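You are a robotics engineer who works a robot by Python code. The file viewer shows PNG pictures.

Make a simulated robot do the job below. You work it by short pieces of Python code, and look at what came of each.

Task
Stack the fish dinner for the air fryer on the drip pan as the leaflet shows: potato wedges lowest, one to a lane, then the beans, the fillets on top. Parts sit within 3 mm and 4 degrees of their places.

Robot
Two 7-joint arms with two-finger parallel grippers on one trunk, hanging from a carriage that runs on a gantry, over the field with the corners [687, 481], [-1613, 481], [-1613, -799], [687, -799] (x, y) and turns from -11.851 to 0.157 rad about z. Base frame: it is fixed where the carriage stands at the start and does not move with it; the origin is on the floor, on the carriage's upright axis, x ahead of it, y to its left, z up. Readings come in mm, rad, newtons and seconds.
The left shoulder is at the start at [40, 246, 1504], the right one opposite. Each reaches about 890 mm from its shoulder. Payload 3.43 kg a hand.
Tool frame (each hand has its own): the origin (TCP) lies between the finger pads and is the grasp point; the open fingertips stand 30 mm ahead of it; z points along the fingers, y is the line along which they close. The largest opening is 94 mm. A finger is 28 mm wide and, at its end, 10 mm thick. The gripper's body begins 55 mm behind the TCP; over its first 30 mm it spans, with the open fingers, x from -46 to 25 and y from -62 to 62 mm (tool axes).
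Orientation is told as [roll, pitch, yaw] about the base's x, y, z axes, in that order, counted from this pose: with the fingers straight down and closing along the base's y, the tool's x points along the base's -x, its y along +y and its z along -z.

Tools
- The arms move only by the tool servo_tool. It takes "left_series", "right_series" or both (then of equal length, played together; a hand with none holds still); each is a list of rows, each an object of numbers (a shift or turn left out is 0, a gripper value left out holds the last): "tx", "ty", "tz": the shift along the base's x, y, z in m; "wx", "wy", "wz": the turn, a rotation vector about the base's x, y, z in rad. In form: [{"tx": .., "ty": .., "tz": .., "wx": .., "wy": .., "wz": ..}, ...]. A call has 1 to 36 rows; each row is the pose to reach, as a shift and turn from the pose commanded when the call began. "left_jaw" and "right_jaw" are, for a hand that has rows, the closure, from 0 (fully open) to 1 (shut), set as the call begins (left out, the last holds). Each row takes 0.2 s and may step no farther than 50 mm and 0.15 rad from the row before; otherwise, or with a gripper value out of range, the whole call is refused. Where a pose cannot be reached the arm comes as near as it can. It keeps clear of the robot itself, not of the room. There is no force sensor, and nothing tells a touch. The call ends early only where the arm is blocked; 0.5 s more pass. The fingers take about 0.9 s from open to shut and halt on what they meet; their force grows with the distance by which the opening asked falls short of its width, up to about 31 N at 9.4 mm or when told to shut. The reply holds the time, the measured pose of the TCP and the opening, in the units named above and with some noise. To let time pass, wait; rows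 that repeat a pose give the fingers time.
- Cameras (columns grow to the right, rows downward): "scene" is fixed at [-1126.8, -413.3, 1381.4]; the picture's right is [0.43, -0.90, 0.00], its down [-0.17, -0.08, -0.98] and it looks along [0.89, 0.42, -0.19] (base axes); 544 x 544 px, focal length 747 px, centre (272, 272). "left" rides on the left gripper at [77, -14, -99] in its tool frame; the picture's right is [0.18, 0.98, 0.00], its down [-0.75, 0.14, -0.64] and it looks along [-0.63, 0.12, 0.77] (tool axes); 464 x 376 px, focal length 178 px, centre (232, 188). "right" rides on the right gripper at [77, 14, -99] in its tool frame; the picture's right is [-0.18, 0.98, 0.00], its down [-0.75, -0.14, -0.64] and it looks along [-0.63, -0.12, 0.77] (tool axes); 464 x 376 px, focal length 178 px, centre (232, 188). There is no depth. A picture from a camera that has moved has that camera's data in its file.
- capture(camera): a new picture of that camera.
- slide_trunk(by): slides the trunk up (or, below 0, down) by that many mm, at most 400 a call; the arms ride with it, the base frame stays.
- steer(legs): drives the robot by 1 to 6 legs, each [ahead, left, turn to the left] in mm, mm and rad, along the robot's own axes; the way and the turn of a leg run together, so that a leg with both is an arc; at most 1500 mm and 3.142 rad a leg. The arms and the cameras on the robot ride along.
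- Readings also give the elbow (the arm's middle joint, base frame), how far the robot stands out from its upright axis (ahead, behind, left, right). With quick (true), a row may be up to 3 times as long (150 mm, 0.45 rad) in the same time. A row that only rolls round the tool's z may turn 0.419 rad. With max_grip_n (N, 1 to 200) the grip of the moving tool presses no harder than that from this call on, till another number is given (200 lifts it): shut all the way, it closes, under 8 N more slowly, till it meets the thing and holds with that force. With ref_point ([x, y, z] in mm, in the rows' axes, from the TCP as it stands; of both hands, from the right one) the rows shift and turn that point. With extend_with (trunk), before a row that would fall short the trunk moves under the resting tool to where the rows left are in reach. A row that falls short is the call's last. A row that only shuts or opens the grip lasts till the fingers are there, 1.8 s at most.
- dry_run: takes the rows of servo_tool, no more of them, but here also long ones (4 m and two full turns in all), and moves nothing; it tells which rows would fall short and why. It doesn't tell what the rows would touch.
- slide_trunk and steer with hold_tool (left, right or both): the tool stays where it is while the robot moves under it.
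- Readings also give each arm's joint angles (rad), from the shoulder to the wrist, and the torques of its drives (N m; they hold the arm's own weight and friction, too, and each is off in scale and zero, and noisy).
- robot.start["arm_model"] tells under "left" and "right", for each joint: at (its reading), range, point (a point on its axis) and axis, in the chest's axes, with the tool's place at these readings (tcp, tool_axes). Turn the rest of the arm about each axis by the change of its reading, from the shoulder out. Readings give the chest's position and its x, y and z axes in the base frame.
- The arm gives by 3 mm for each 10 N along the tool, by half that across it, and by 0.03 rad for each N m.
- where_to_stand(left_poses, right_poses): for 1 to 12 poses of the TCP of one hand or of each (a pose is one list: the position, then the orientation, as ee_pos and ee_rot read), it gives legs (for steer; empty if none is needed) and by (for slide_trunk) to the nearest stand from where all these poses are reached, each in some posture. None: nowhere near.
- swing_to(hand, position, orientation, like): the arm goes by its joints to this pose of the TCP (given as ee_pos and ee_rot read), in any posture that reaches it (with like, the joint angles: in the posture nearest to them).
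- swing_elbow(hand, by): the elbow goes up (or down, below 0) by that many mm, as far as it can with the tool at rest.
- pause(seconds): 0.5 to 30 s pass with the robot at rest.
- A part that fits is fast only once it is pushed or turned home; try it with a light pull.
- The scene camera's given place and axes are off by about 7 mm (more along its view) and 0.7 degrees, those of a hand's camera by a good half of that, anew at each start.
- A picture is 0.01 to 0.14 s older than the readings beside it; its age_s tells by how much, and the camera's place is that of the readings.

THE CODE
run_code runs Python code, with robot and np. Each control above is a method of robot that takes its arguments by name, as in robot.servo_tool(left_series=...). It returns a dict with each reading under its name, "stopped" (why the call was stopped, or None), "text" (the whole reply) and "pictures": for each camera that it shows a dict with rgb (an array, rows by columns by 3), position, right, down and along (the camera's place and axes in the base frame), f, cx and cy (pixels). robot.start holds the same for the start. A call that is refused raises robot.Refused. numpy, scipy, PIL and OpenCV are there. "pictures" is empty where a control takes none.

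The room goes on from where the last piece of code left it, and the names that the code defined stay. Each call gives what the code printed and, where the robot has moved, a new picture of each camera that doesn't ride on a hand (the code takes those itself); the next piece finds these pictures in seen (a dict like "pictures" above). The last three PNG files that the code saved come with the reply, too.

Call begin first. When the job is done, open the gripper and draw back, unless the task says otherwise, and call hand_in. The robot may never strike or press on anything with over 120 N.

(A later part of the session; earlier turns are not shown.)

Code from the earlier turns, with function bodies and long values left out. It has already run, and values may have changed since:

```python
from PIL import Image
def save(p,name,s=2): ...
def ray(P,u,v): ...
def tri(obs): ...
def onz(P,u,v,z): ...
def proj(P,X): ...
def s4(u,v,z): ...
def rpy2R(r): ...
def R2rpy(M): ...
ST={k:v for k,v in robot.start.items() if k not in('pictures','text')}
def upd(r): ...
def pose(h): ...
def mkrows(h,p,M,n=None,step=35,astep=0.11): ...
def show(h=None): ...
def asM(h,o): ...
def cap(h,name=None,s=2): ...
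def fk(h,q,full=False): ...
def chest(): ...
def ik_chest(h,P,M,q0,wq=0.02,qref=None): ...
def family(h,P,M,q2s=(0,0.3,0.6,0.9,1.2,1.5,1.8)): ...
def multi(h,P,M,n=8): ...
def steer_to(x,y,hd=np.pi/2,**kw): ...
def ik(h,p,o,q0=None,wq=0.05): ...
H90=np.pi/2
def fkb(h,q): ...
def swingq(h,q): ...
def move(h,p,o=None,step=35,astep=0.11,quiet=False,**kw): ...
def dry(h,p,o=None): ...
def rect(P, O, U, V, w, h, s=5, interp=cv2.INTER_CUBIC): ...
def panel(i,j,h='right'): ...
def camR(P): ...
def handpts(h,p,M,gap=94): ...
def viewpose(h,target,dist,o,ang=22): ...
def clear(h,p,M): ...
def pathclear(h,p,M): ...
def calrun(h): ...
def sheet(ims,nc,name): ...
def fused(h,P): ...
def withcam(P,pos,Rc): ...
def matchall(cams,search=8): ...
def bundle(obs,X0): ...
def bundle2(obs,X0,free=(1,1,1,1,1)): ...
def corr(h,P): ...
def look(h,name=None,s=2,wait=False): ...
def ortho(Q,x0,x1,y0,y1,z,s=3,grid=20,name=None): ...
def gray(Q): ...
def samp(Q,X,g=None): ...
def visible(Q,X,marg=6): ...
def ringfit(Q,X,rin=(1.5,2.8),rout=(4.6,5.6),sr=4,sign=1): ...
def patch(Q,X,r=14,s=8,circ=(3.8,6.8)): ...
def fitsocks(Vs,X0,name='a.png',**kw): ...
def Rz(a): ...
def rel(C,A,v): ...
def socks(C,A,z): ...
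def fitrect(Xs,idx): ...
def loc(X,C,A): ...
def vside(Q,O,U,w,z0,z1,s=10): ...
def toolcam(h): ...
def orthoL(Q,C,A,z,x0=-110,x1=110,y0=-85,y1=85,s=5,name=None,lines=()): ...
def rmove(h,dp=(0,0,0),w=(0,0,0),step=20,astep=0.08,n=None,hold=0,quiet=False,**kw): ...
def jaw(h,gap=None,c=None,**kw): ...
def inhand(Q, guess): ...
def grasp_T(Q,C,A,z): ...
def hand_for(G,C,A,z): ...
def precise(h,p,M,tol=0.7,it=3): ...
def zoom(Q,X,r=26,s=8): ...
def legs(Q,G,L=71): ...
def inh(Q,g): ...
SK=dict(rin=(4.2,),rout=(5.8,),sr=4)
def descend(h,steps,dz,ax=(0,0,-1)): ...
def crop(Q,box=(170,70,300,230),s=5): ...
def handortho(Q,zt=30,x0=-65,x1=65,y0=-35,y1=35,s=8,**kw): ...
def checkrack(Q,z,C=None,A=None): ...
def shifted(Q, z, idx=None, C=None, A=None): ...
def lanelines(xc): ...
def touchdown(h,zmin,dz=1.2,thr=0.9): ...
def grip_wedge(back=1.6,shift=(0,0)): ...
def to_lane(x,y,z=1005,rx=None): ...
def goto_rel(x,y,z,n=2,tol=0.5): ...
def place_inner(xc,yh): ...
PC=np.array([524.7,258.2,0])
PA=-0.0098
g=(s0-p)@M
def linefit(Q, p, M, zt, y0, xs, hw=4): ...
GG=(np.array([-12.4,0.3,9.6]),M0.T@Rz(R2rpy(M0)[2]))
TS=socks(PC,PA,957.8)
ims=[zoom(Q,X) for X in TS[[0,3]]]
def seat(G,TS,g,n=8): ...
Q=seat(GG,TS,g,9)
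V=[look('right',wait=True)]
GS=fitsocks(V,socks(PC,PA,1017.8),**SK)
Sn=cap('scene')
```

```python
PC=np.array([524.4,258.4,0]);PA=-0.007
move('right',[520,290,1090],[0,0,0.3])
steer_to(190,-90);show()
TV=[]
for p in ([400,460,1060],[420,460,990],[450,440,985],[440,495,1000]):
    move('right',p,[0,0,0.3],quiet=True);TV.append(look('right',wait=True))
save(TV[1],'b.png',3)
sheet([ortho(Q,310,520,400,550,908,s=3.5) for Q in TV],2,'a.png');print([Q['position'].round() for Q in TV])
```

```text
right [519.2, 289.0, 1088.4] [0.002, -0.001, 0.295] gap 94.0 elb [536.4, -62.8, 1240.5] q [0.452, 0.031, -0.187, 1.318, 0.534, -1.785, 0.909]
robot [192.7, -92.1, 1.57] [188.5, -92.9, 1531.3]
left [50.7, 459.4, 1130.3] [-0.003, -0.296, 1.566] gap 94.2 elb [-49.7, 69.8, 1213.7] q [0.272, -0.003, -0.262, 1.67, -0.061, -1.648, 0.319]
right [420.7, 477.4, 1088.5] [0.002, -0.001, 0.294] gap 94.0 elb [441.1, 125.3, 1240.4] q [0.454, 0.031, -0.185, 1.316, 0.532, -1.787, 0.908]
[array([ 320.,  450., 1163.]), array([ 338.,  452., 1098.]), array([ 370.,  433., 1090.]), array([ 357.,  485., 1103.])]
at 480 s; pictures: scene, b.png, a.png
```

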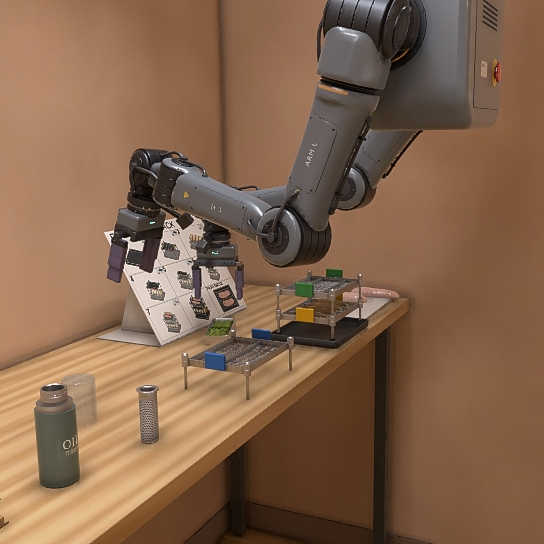

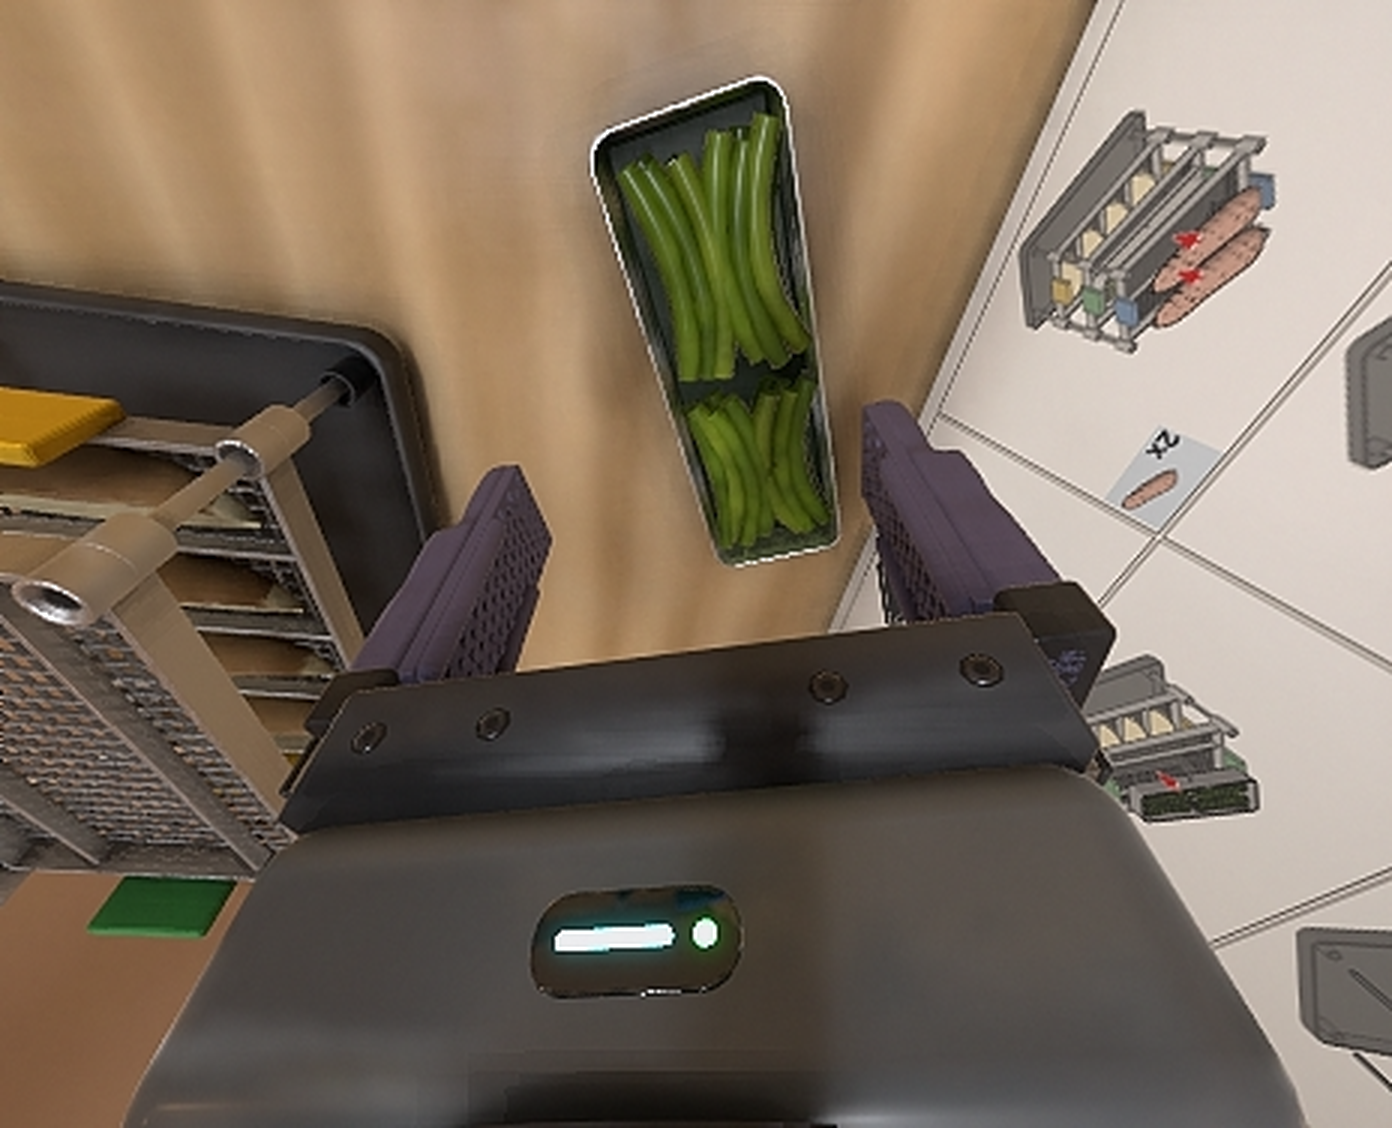

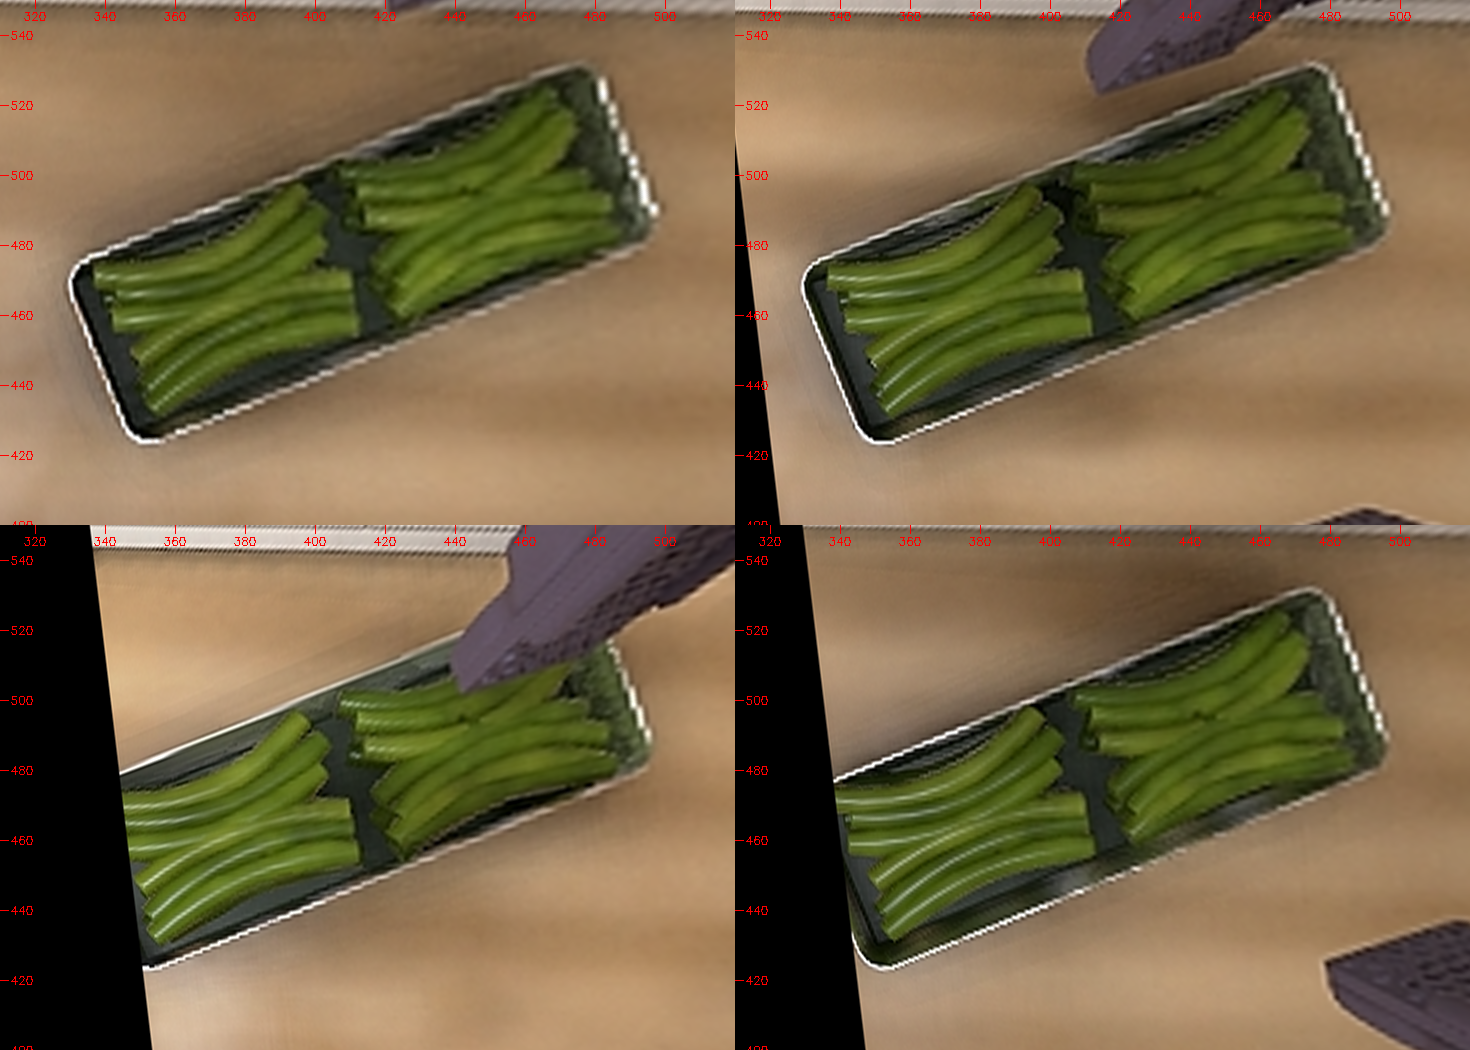

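```python
def ridge(Q,C,A,z,axis,c0,ts,hw=4):
    pts=[]
    for t in ts:
        cs=np.arange(c0-hw,c0+hw,0.1)
        L_=np.array([[([tt,c,z] if axis==0 else [c,tt,z]) for c in cs] for tt in np.arange(t-3,t+3,0.5)])
        X=L_@Rz(A).T+[C[0],C[1],0]
        if not visible(Q,X[6,len(cs)//2],4): continue
        I=samp(Q,X,Q['rgb'][...,2].astype(np.float32)).mean(0);w=np.clip(I-(I.max()*0.7+np.median(I)*0.3),0,None)
        pts.append((t,(cs*w).sum()/w.sum()))
    if len(pts)<3: return None
    pts=np.array(pts);k=np.polyfit(pts[:,0],pts[:,1],1);return round(k[0],4),round(k[1],2),round(np.std(pts[:,1]-np.polyval(k,pts[:,0])),2)
TC=np.array([413.5,478,0]);TA=np.radians(21.5)
for Q in TV:
    print([ridge(Q,TC,TA,908,0,c,np.arange(-66,0,8)) for c in(-27,27)],[ridge(Q,TC,TA,908,1,c,np.arange(-16,17,8)) for c in(-80,80)])
orthoL(TV[1],TC,TA,908,-95,95,-40,40,s=7,name='a');
```

```text
[(np.float64(0.0059), np.float64(-28.52), np.float64(0.07)), (np.float64(0.0083), np.float64(27.65), np.float64(0.12))] [(np.float64(-0.0122), np.float64(-81.62), np.float64(0.05)), (np.float64(-0.0143), np.float64(80.89), np.float64(0.07))]
[(np.float64(0.0051), np.float64(-28.57), np.float64(0.08)), (np.float64(0.0148), np.float64(27.98), np.float64(0.05))] [(np.float64(-0.0084), np.float64(-82.45), np.float64(0.01)), (np.float64(-0.006), np.float64(80.62), np.float64(0.07))]
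[(np.float64(0.0095), np.float64(-28.7), np.float64(0.03)), (np.float64(0.0138), np.float64(27.18), np.float64(0.18))] [None, None]
[(np.float64(0.0112), np.float64(-28.46), np.float64(0.04)), (np.float64(0.0137), np.float64(27.52), np.float64(0.04))] [None, (np.float64(-0.0115), np.float64(80.47), np.float64(0.04))]
at 480 s; pictures: a.png
```

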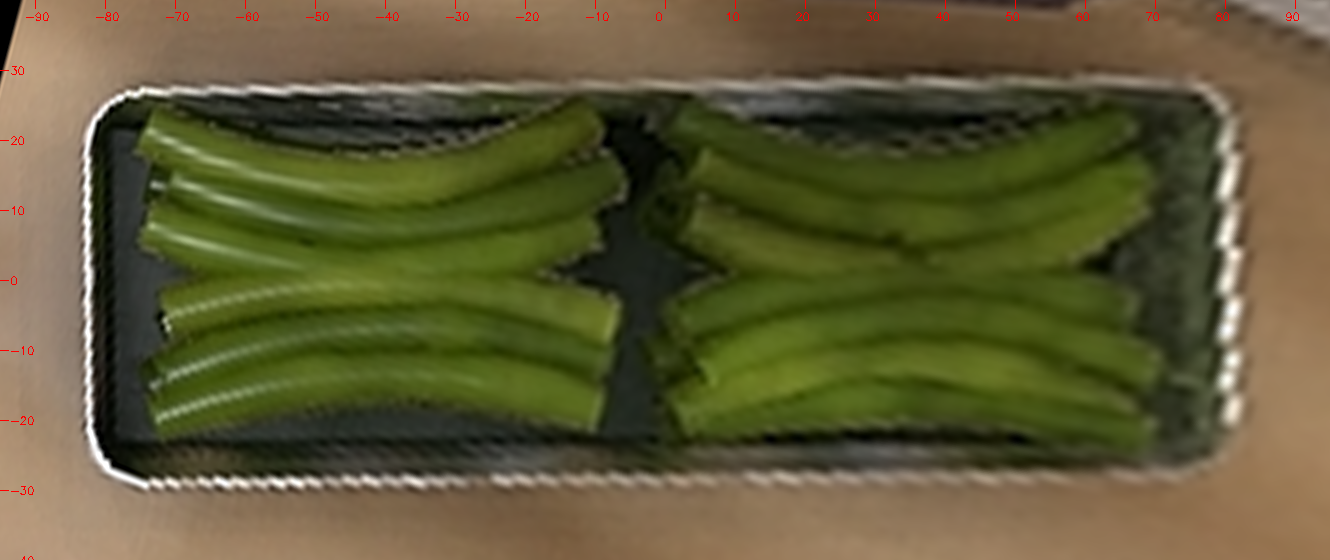

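```python
TC=rel(TC,TA,[-0.7,-0.5,0]);TA+=0.010
jaw('right',gap=76)
M=rpy2R([0,0,TA]);p=rel(TC,TA,[0,0,955])
move('right',p,M,step=12);Q=precise('right',p,M,it=2)
rmove('right',[0,0,-32],step=6)
Q=look('right',wait=True);print(loc(Q['hand'][0],TC,TA),R2rpy(Q['hand'][1])-[0,0,TA])
jaw('right',c=1,max_grip_n=12)
Q0=look('right',wait=True);print(ST['right_finger_gap'],Q0['hand'][0])
def trayinhand(Q,zt):
    p,M=Q['hand'];A=R2rpy(M)[2];c=p+M@[0,0,zt]
    print([ridge(Q,c,A,c[2],0,y,np.arange(-66,-20,8)) for y in(-28,28)],[ridge(Q,c,A,c[2],1,x,np.arange(-16,17,8)) for x in(-81.5,)])
zt=Q0['hand'][0][2]-908;trayinhand(Q0,zt)
rmove('right',[0,0,12],step=3)
Q=look('right','a',3,wait=True);trayinhand(Q,zt);print(zt)
```

```text
right gap 75.9
right [412.9, 478.1, 952.8] [-0.005, 0.003, 0.383] gap 75.9 elb [402.6, 139.0, 1250.0] q [0.499, -0.091, 0.012, 0.86, 0.394, -1.351, 0.834]
err [0.9 0.1 0.5] [ 0.0031 -0.0008 -0.    ]
right [411.7, 477.8, 924.6] [0.003, -0.002, 0.385] gap 75.9 elb [401.6, 148.4, 1257.7] q [0.538, -0.099, 0.056, 0.719, 0.351, -1.232, 0.857]
[-1.000e+00  4.000e-01  9.253e+02] [ 0.00319224 -0.00227942 -0.00035712]
right gap 57.6
57.6 [411.91821038 477.19301789 925.30212283]
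[(np.float64(-0.0014), np.float64(-27.46), np.float64(0.02)), (np.float64(0.0059), np.float64(28.93), np.float64(0.04))] [(np.float64(-0.0026), np.float64(-80.9), np.float64(0.0))]
right [413.9, 478.6, 936.6] [0.002, -0.002, 0.388] gap 57.6 elb [400.6, 142.1, 1250.8] q [0.518, -0.098, 0.038, 0.784, 0.372, -1.279, 0.841]
[(np.float64(-0.0024), np.float64(-27.55), np.float64(0.02)), (np.float64(-0.0118), np.float64(27.81), np.float64(0.25))] [(np.float64(-0.0027), np.float64(-80.9), np.float64(0.0))]
17.302122832794566
at 492 s; pictures: scene, a.png
```

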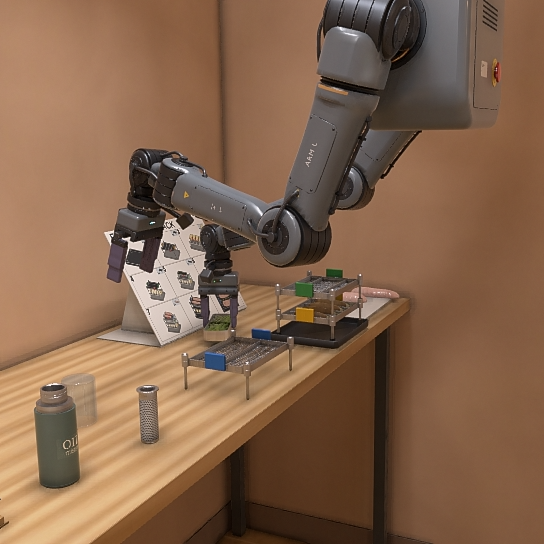

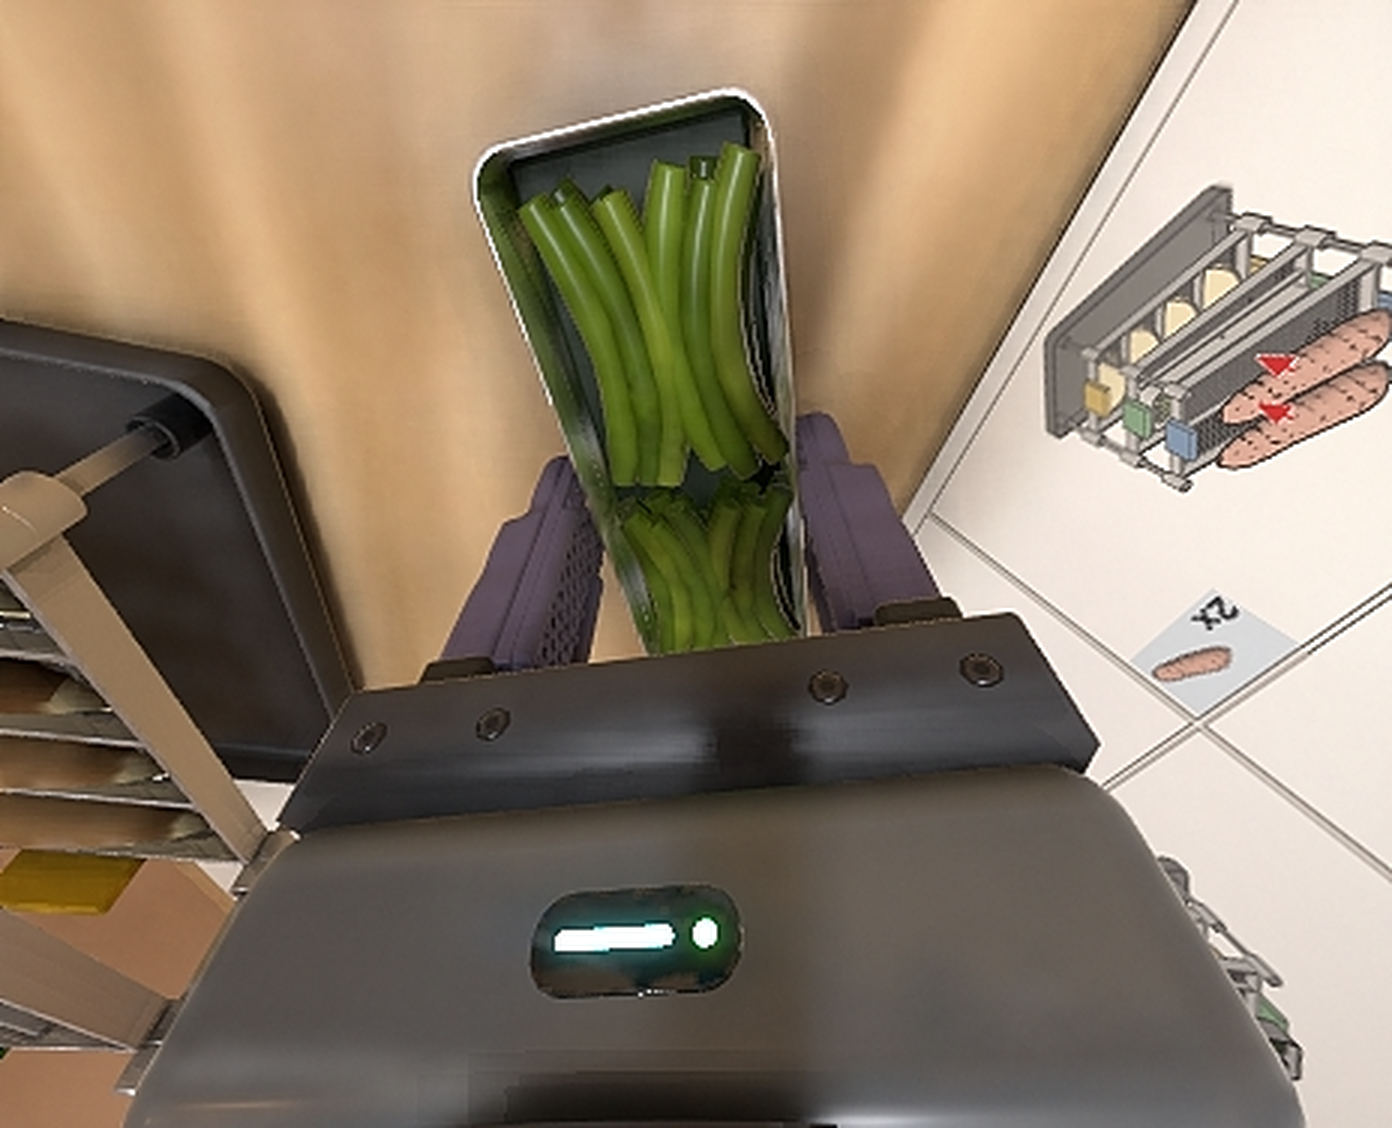

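```python
rmove('right',[10,-15,160],step=15)
p,M=pose('right');move('right',p,[0,0,PA],astep=0.06)
steer_to(290,-290);show('right')
M=rpy2R([0,0,PA]);p=rel(PC,PA,[-0.5,-0.5,1082])
move('right',p,M,step=12);Q=precise('right',p,M,it=2);checkrack(Q,1017.8);trayinhand(Q,zt);save(Q,'a.png',3)
```

```text
right [423.2, 462.2, 1096.2] [0.0, -0.001, 0.385] gap 57.6 elb [447.5, 111.3, 1233.0] q [0.414, 0.058, -0.202, 1.401, 0.532, -1.831, 0.831]
right [423.6, 460.8, 1096.1] [0.002, 0.0, -0.004] gap 57.6 elb [449.3, 119.8, 1238.5] q [0.436, 0.073, -0.258, 1.374, 0.696, -1.843, 1.101]
robot [288.9, -290.3, 1.567] [289.1, -292.9, 1531.3]
right [522.7, 261.9, 1095.3] [0.002, -0.001, -0.001] gap 57.6 elb [553.0, -81.8, 1234.8] q [0.436, 0.073, -0.258, 1.374, 0.695, -1.843, 1.101]
right [525.6, 257.1, 1083.8] [0.0, 0.0, -0.009] gap 57.6 elb [551.6, -87.7, 1233.5] q [0.417, 0.063, -0.244, 1.363, 0.7, -1.813, 1.094]
err [-1.1 -0.7  0.6] [ 0.0002 -0.0001  0.0069]
  socket 0 [0.3 1.  0. ] 0.52
  socket 1 [-1.5  0.2  0. ] 0.15
[(np.float64(-0.0009), np.float64(-27.46), np.float64(0.03)), (np.float64(0.0032), np.float64(28.61), np.float64(0.04))] [(np.float64(0.0706), np.float64(-83.11), np.float64(0.75))]
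at 501 s; pictures: scene, a.png
```

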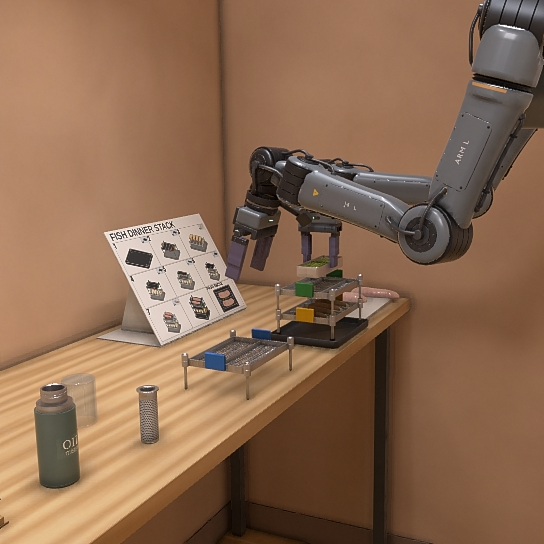

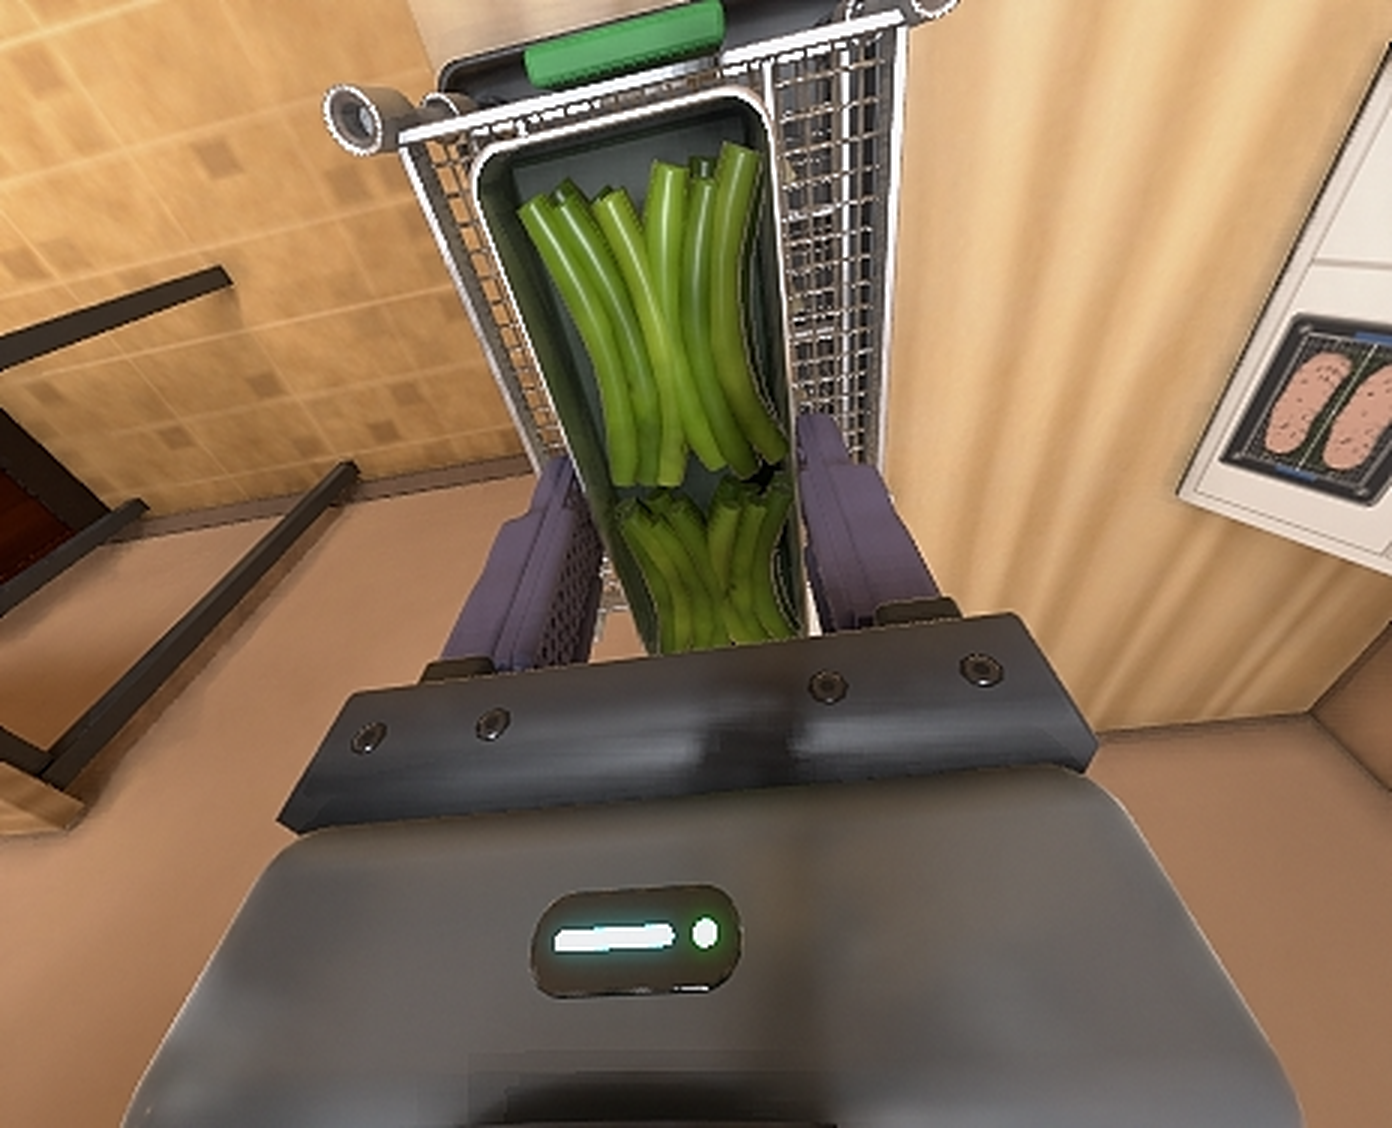

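```python
def rack_vs_hand(Q,zf):
    p,M=Q['hand'];A=R2rpy(M)[2];c=p+M@[0,0,p[2]-zf]
    l=[ridge(Q,c,A,zf,0,y,np.arange(-80,-15,8),hw=5) for y in(-64,64)];e=ridge(Q,c,A,zf,1,-89,np.array([-55,-47,-39,39,47]),hw=5)
    print(l,e)
    dy=(l[0][1]+l[1][1])/2;da=(l[0][0]+l[1][0])/2;dx=e[1]+89.1 if e else 0
    print('rack centre in hand frame',round(dx,2),round(dy,2),round(da,4));return dx,dy,da
dx,dy,da=rack_vs_hand(Q,1008.6)
rmove('right',[dx-0.5,dy-0.5,-24],[0,0,da],step=5,hold=1)
Q=look('right',wait=True);dx,dy,da=rack_vs_hand(Q,1008.6);save(Q,'a.png',3)
```

```text
[(np.float64(-0.0054), np.float64(-62.01), np.float64(0.06)), (np.float64(-0.007), np.float64(65.77), np.float64(0.09))] (np.float64(0.0105), np.float64(-87.41), np.float64(0.11))
rack centre in hand frame 1.69 1.88 -0.0062
right [523.8, 258.5, 1057.1] [-0.002, 0.002, -0.009] gap 57.6 elb [536.1, -88.3, 1232.1] q [0.41, 0.021, -0.199, 1.292, 0.689, -1.73, 1.072]
[(np.float64(0.0035), np.float64(-62.9), np.float64(0.06)), (np.float64(-0.0002), np.float64(64.47), np.float64(0.05))] (np.float64(0.0053), np.float64(-88.31), np.float64(0.04))
rack centre in hand frame 0.79 0.79 0.0016
at 503 s; pictures: scene, a.png
```

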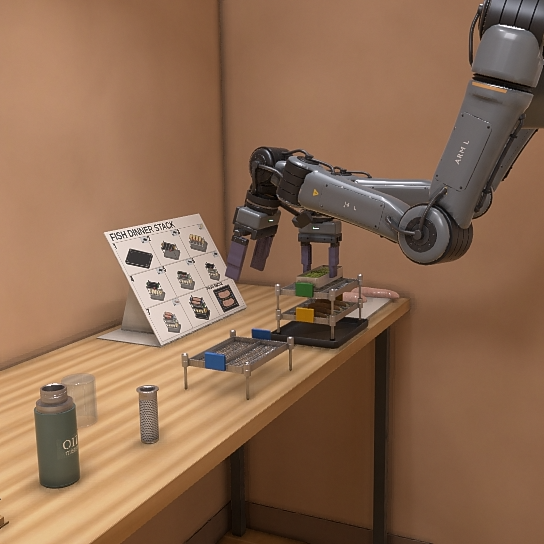

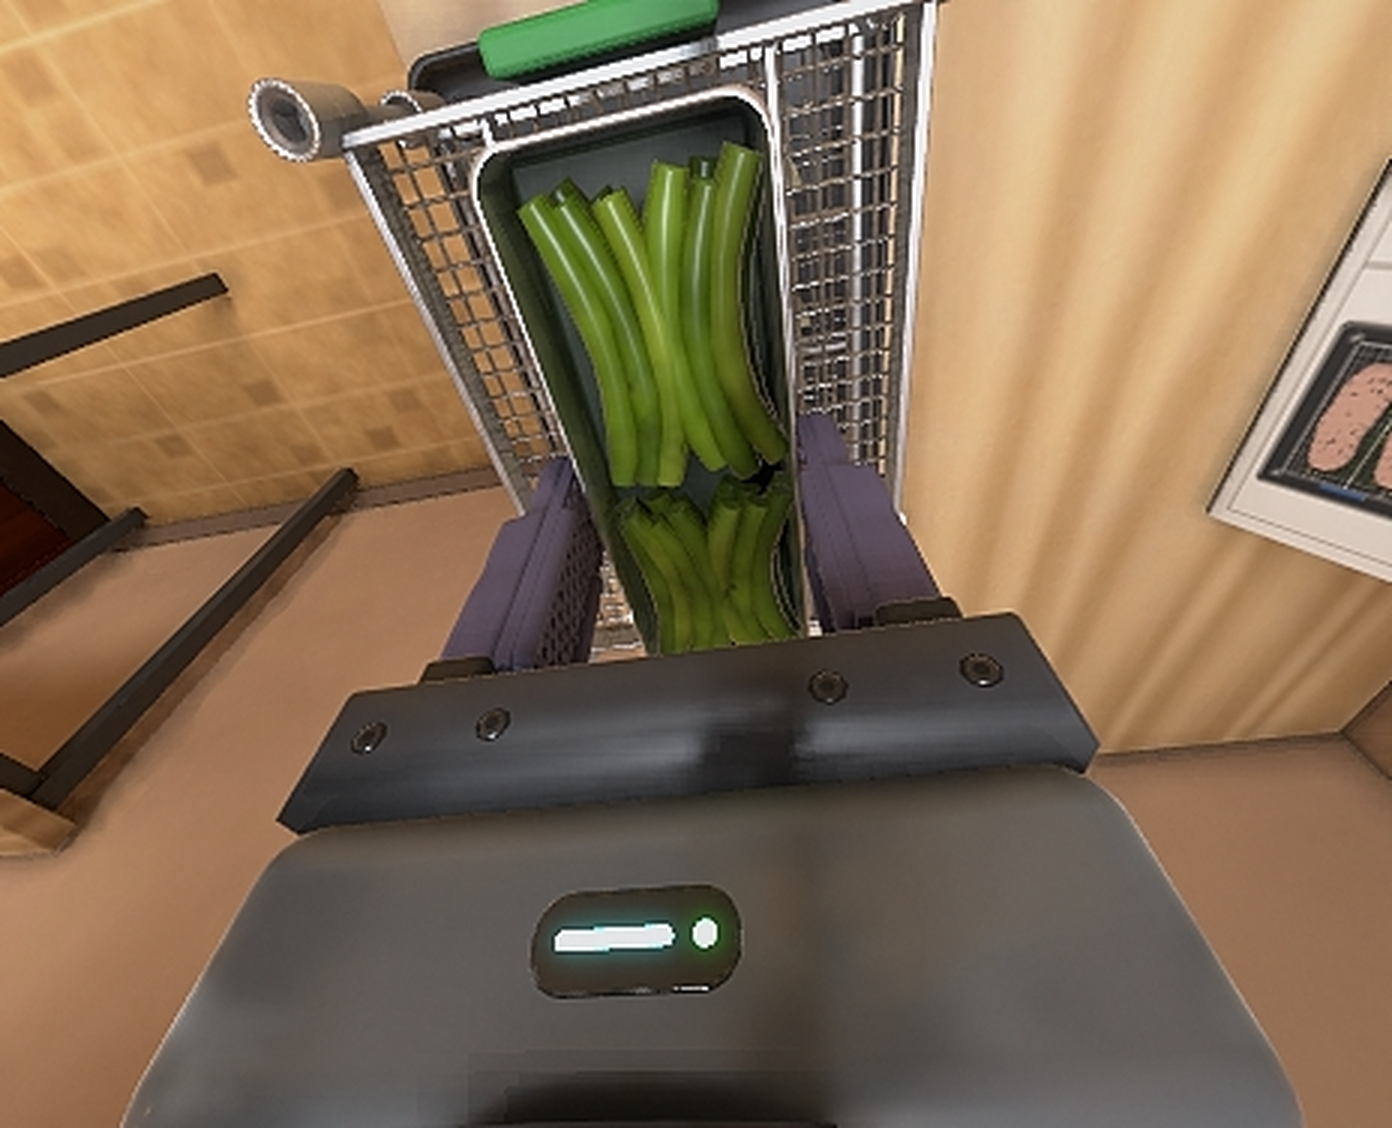

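```python
rmove('right',[0.2,0.2,-12.5],step=3,hold=1)
Q=touchdown('right',1038)
rack_vs_hand(Q,1008.6);trayinhand(Q,zt)
```

```text
right [526.2, 258.2, 1046.7] [-0.002, 0.001, -0.009] gap 57.6 elb [532.7, -89.8, 1230.5] q [0.407, 0.005, -0.176, 1.26, 0.682, -1.689, 1.061]
1045.0 [ 525.6  258.8 1044.9] [-0.6   0.39]
1043.8 [ 525.4  258.7 1043.1] [-0.05  0.18]
1042.6 [ 524.6  258.2 1041.9] [-0.74  0.33]
1041.4 [ 524.6  258.3 1041.9] [-0.59  0.41]
1040.2 [ 524.2  259.6 1041.7] [3.02 1.23]
[(np.float64(0.0022), np.float64(-63.69), np.float64(0.09)), (np.float64(-0.0015), np.float64(63.77), np.float64(0.04))] (np.float64(-0.0032), np.float64(-88.67), np.float64(0.0))
rack centre in hand frame 0.43 0.04 0.0004
[(np.float64(-0.0013), np.float64(-27.49), np.float64(0.02)), (np.float64(-0.0073), np.float64(29.22), np.float64(0.35))] [(np.float64(0.0571), np.float64(-81.42), np.float64(0.41))]
at 507 s; pictures: scene
```

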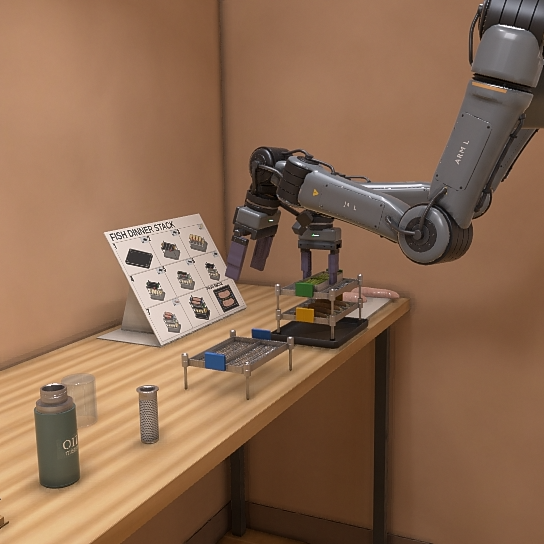

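```python
rmove('right',[0,0,1.3],quiet=True)
jaw('right',gap=72)
rmove('right',[0,0,20],step=4,quiet=True);rmove('right',[0,0,25],step=10,quiet=True)
jaw('right',c=0)
move('right',[505,258,1092],[0,0,PA],quiet=True)
Q=shifted(look('right',wait=True),1017.8);ZR=1025.0
print([ridge(Q,PC,PA,ZR,0,c,np.arange(-66,0,8),hw=2.5) for c in(-28,28)],[ridge(Q,PC,PA,ZR,1,c,np.arange(-16,17,8),hw=2.5) for c in(-81.4,81.4)])
a=orthoL(Q,PC,PA,ZR,-110,110,-80,80,s=5,lines=[((-82,-28),(82,-28)),((-82,28),(82,28)),((-81.4,-28),(-81.4,28)),((81.4,-28),(81.4,28))])
move('right',[535,270,1092],[0,0,H90-0.45],quiet=True)
Q=shifted(look('right',wait=True),1017.8)
print([ridge(Q,PC,PA,ZR,0,c,np.arange(-60,60,8),hw=2.5) for c in(-28,28)],[ridge(Q,PC,PA,ZR,1,c,np.arange(-16,17,8),hw=2.5) for c in(-81.4,81.4)])
b=orthoL(Q,PC,PA,ZR,-110,110,-80,80,s=5,lines=[((-82,-28),(82,-28)),((-82,28),(82,28)),((-81.4,-28),(-81.4,28)),((81.4,-28),(81.4,28))],name='b')
Image.fromarray(a).save('a.png')
```

```text
right gap 72.6
right gap 93.7
[(np.float64(-0.0027), np.float64(-27.51), np.float64(0.05)), (np.float64(-0.0195), np.float64(28.55), np.float64(0.41))] [(np.float64(0.0036), np.float64(-81.69), np.float64(0.03)), (np.float64(-0.004), np.float64(80.47), np.float64(0.3))]
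[(np.float64(-0.0015), np.float64(-28.04), np.float64(0.09)), (np.float64(-0.0004), np.float64(28.53), np.float64(0.72))] [(np.float64(0.0001), np.float64(-81.02), np.float64(0.02)), None]
at 517 s; pictures: scene, b.png, a.png
```

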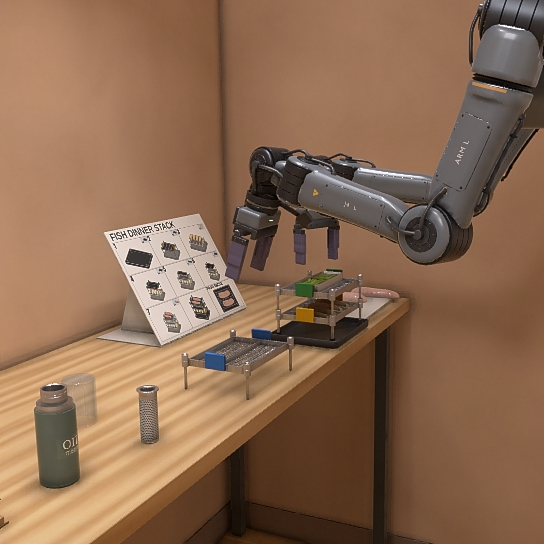

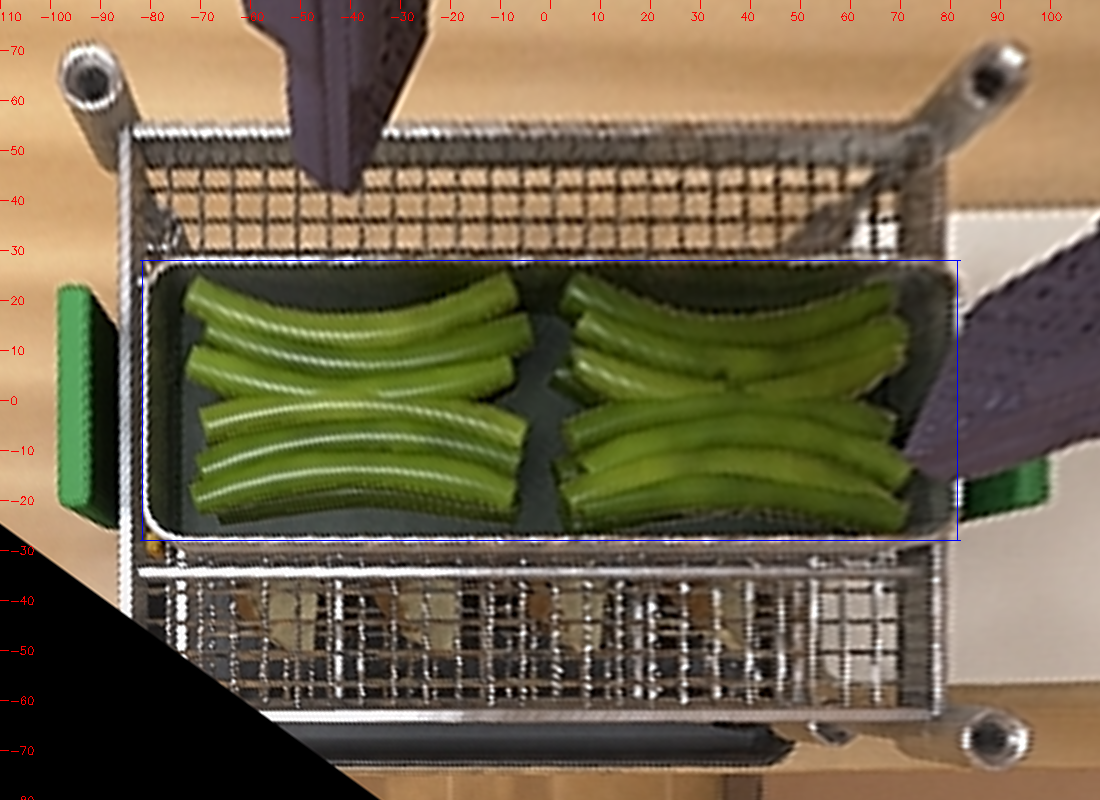

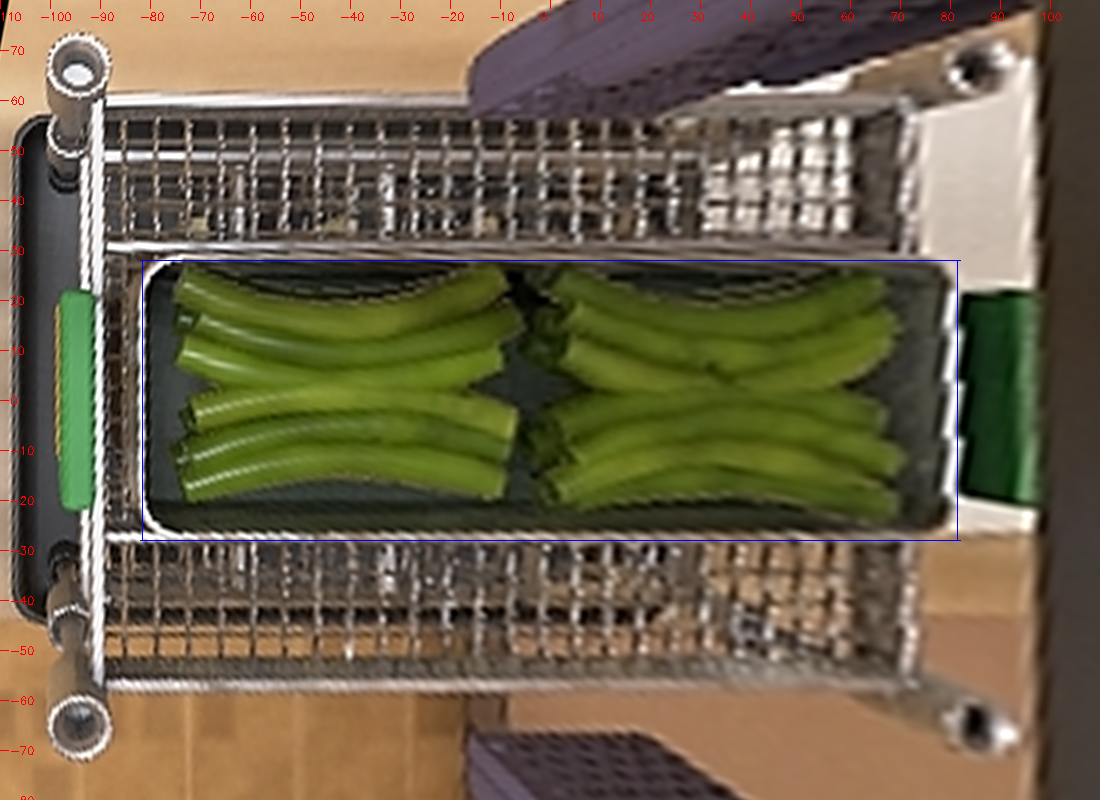

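```python
move('right',[525,270,1100],[0,0,0.0])
upd(robot.slide_trunk(by=14));print(ST['chest position'],ST['trunk travel left (down, up)'])
steer_to(-75,-270);show()
BV=[]
for p in ([135,290,1060],[140,255,1010],[140,325,1010]):
    move('right',p,[0,0,0],quiet=True);BV.append(look('right',wait=True))
ortho(BV[0],30,290,190,390,951.7,s=4,name='a');
```

```text
right [526.0, 270.3, 1098.8] [0.0, -0.005, -0.001] gap 93.7 elb [550.7, -72.9, 1241.5] q [0.463, 0.07, -0.257, 1.34, 0.693, -1.838, 1.096]
[289.4, -294.0, 1543.8] [-778.0, 3.0]
robot [-76.8, -265.2, 1.561] [-74.9, -265.6, 1543.9]
left [-208.9, 285.0, 1144.4] [-0.002, -0.296, 1.557] gap 94.2 elb [-310.0, -101.6, 1224.5] q [0.274, -0.003, -0.26, 1.67, -0.066, -1.648, 0.323]
right [167.5, 293.9, 1112.6] [-0.001, -0.006, -0.008] gap 93.7 elb [187.7, -52.2, 1253.5] q [0.461, 0.068, -0.251, 1.342, 0.682, -1.836, 1.103]
at 528 s; pictures: scene, a.png
```

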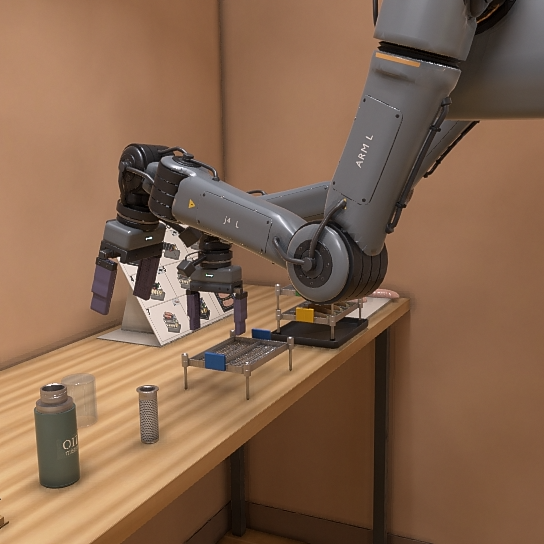

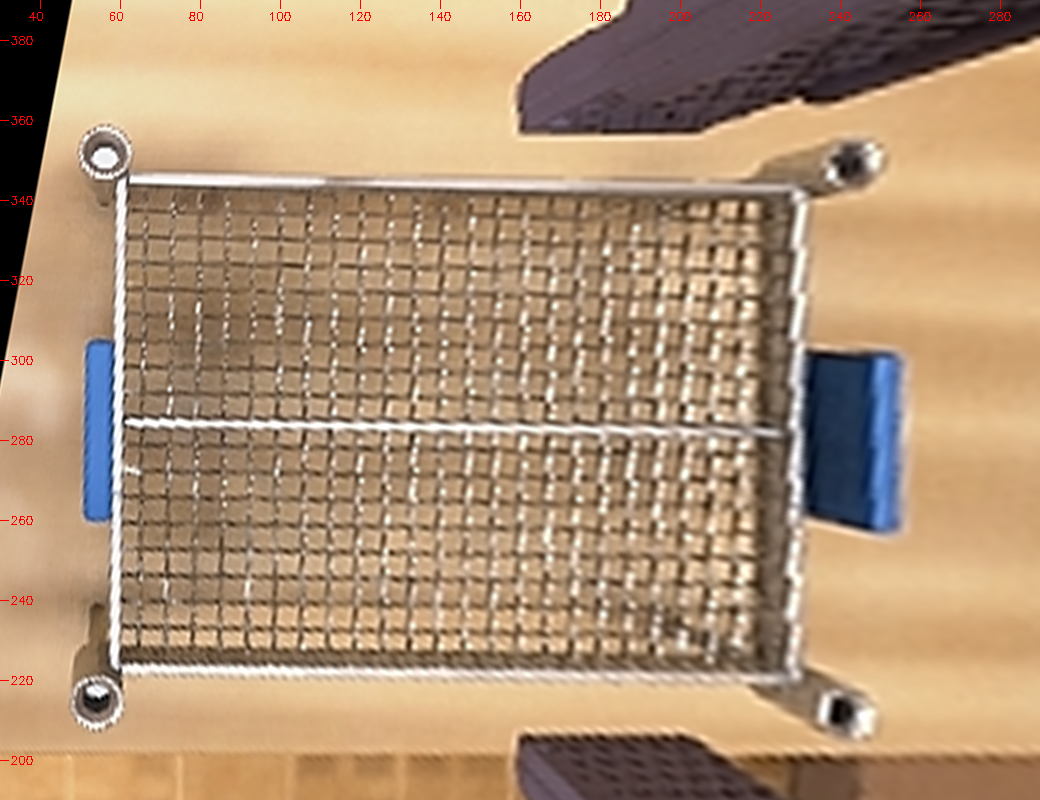

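```python
BC=np.array([149,281.5,0]);BA=-0.014
BS=fitsocks(BV,socks(BC,BA,951.7),**SK);BC,BA=fitrect(BS,[0,1,2,3])
for z in (934,938.5,942):
    print(z,[ridge(Q,BC,BA,z,0,0,np.arange(-75,-20,8),hw=6) for Q in BV])
sheet([vside(BV[2],rel(BC,BA,[-90,1,0]),Rz(BA)[:,0],100,920,955)],1,'b.png')
```

```text
[ 54.  214.8 951.7] 0.38    [ 53.6 214.3 951.7] 0.46    [ 54.5 214.6 951.7] 0.59
 (array([ 54.1, 214.4, 951.3]), [0.2, 0.5, 0.5])
    [241.2 210.9 951.7] 0.22    [243.  349.2 951.7] 0.32    [ 56.3 351.6 951.7] 0.49    [ 56.7 351.7 951.7] 0.46
 (array([ 56.5, 351.8, 950.5]), [0.2, 0.2])
C [149.15 281.64] A -0.0156 res [[0.0, 0.3], [-0.0, 0.0], [-0.3, 0.0], [0.3, -0.3]]
934 [(np.float64(-0.0005), np.float64(-0.48), np.float64(0.03)), (np.float64(-0.0001), np.float64(0.47), np.float64(0.04)), (np.float64(-0.0323), np.float64(-3.35), np.float64(0.64))]
938.5 [(np.float64(-0.0008), np.float64(-0.02), np.float64(0.02)), (np.float64(-0.0016), np.float64(0.12), np.float64(0.04)), (np.float64(-0.0695), np.float64(-4.28), np.float64(0.86))]
942 [(np.float64(-0.0008), np.float64(0.35), np.float64(0.02)), (np.float64(-0.0018), np.float64(-0.1), np.float64(0.04)), (np.float64(-0.0995), np.float64(-5.05), np.float64(1.27))]
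at 528 s; pictures: a.png, b.png
```

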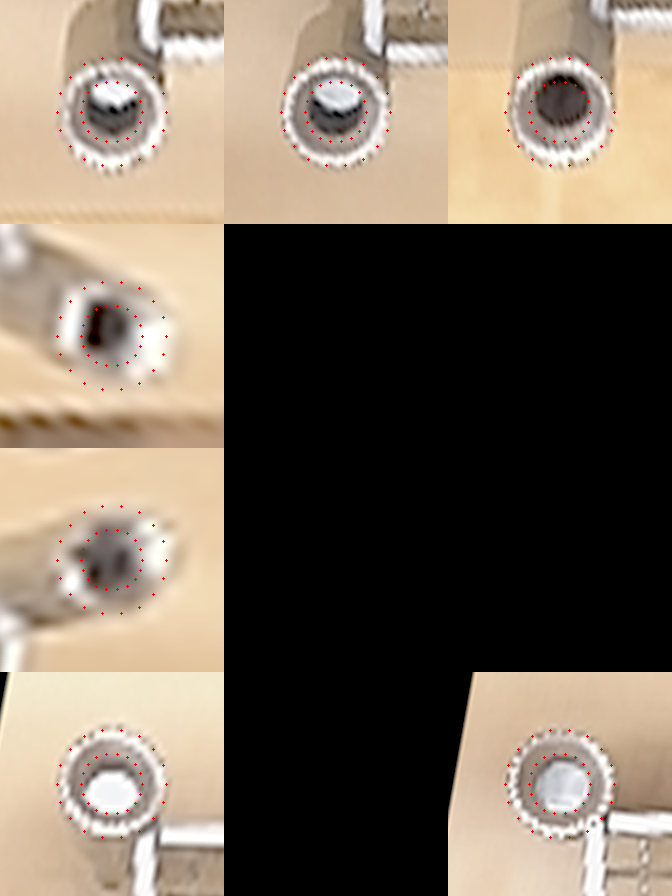

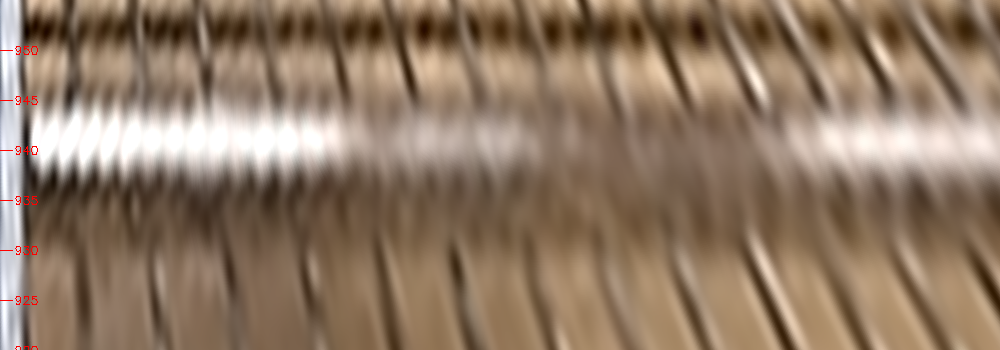

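```python
jaw('right',gap=24)
p=rel(BC,BA,[-13,0,975]);M=rpy2R([0,0,BA])
move('right',p,M,step=10);Q=precise('right',p,M,it=2)
rmove('right',[0,0,-10.5],step=3)
Q=touchdown('right',958)
rmove('right',[0,0,1.8],quiet=True)
Q=look('right',wait=True);rack_vs_hand(Q,942.5)
jaw('right',c=1,max_grip_n=31)
Q0=look('right',wait=True);print(ST['right_finger_gap'],Q0['hand'][0],R2rpy(Q0['hand'][1]));rack_vs_hand(Q0,942.5)
p,M=Q0['hand'];s0=inhand(Q0,socks(BC,BA,951.7)[[0,3]]);g=(s0-p)@M;print(s0,g)
rmove('right',[0,0,15],step=3)
Q=look('right','a',3,wait=True);print(inh(Q,g),ST['right_finger_gap']);rack_vs_hand(Q,Q['hand'][0][2]-(p[2]-942.5))
```

```text
right gap 24.9
right [136.3, 281.3, 974.6] [0.001, 0.004, -0.016] gap 24.3 elb [126.9, -60.8, 1251.8] q [0.428, -0.131, -0.033, 0.986, 0.599, -1.388, 1.07]
err [-0.9  0.1 -1.7] [ 0.0007  0.003  -0.001 ]
right [135.3, 282.2, 962.7] [0.002, 0.002, -0.016] gap 24.3 elb [125.9, -57.6, 1256.0] q [0.445, -0.143, -0.005, 0.929, 0.574, -1.339, 1.08]
961.7 [134.6 281.8 961.8] [-0.26  0.15]
960.5 [135.3 281.5 961.1] [0.13 0.95]
[(np.float64(0.0489), np.float64(-61.18), np.float64(1.59)), (np.float64(-0.0321), np.float64(62.89), np.float64(0.78))] (np.float64(-0.4058), np.float64(-109.21), np.float64(1.28))
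rack centre in hand frame -20.11 0.86 0.0084
right gap 2.5
2.5 [135.00973744 281.14421517 962.08381718] [ 0.00205932  0.00249234 -0.01621785]
[(np.float64(0.0488), np.float64(-61.27), np.float64(1.57)), (np.float64(-0.0316), np.float64(62.77), np.float64(0.79))] (np.float64(-0.1877), np.float64(-99.5), np.float64(0.82))
rack centre in hand frame -10.4 0.75 0.0086
[[ 53.88028975 213.81701917 951.7       ]
 [ 56.23338184 351.20022175 951.7       ]] [[ 80.00079551 -68.65567844  10.4418771 ]
 [ 79.87597595  68.74732708  10.72452346]]
right [136.4, 281.0, 977.2] [0.002, 0.002, -0.016] gap 2.5 elb [126.0, -61.9, 1251.0] q [0.424, -0.131, -0.04, 0.997, 0.611, -1.396, 1.065]
[[-0.1, 0.1, -0.0], [-0.0, -0.1, -0.0]] 2.5
[(np.float64(0.0478), np.float64(-61.36), np.float64(1.57)), (np.float64(-0.0315), np.float64(62.77), np.float64(0.79))] (np.float64(-0.2587), np.float64(-100.75), np.float64(1.07))
rack centre in hand frame -11.65 0.71 0.0082
at 544 s; pictures: scene, a.png
```

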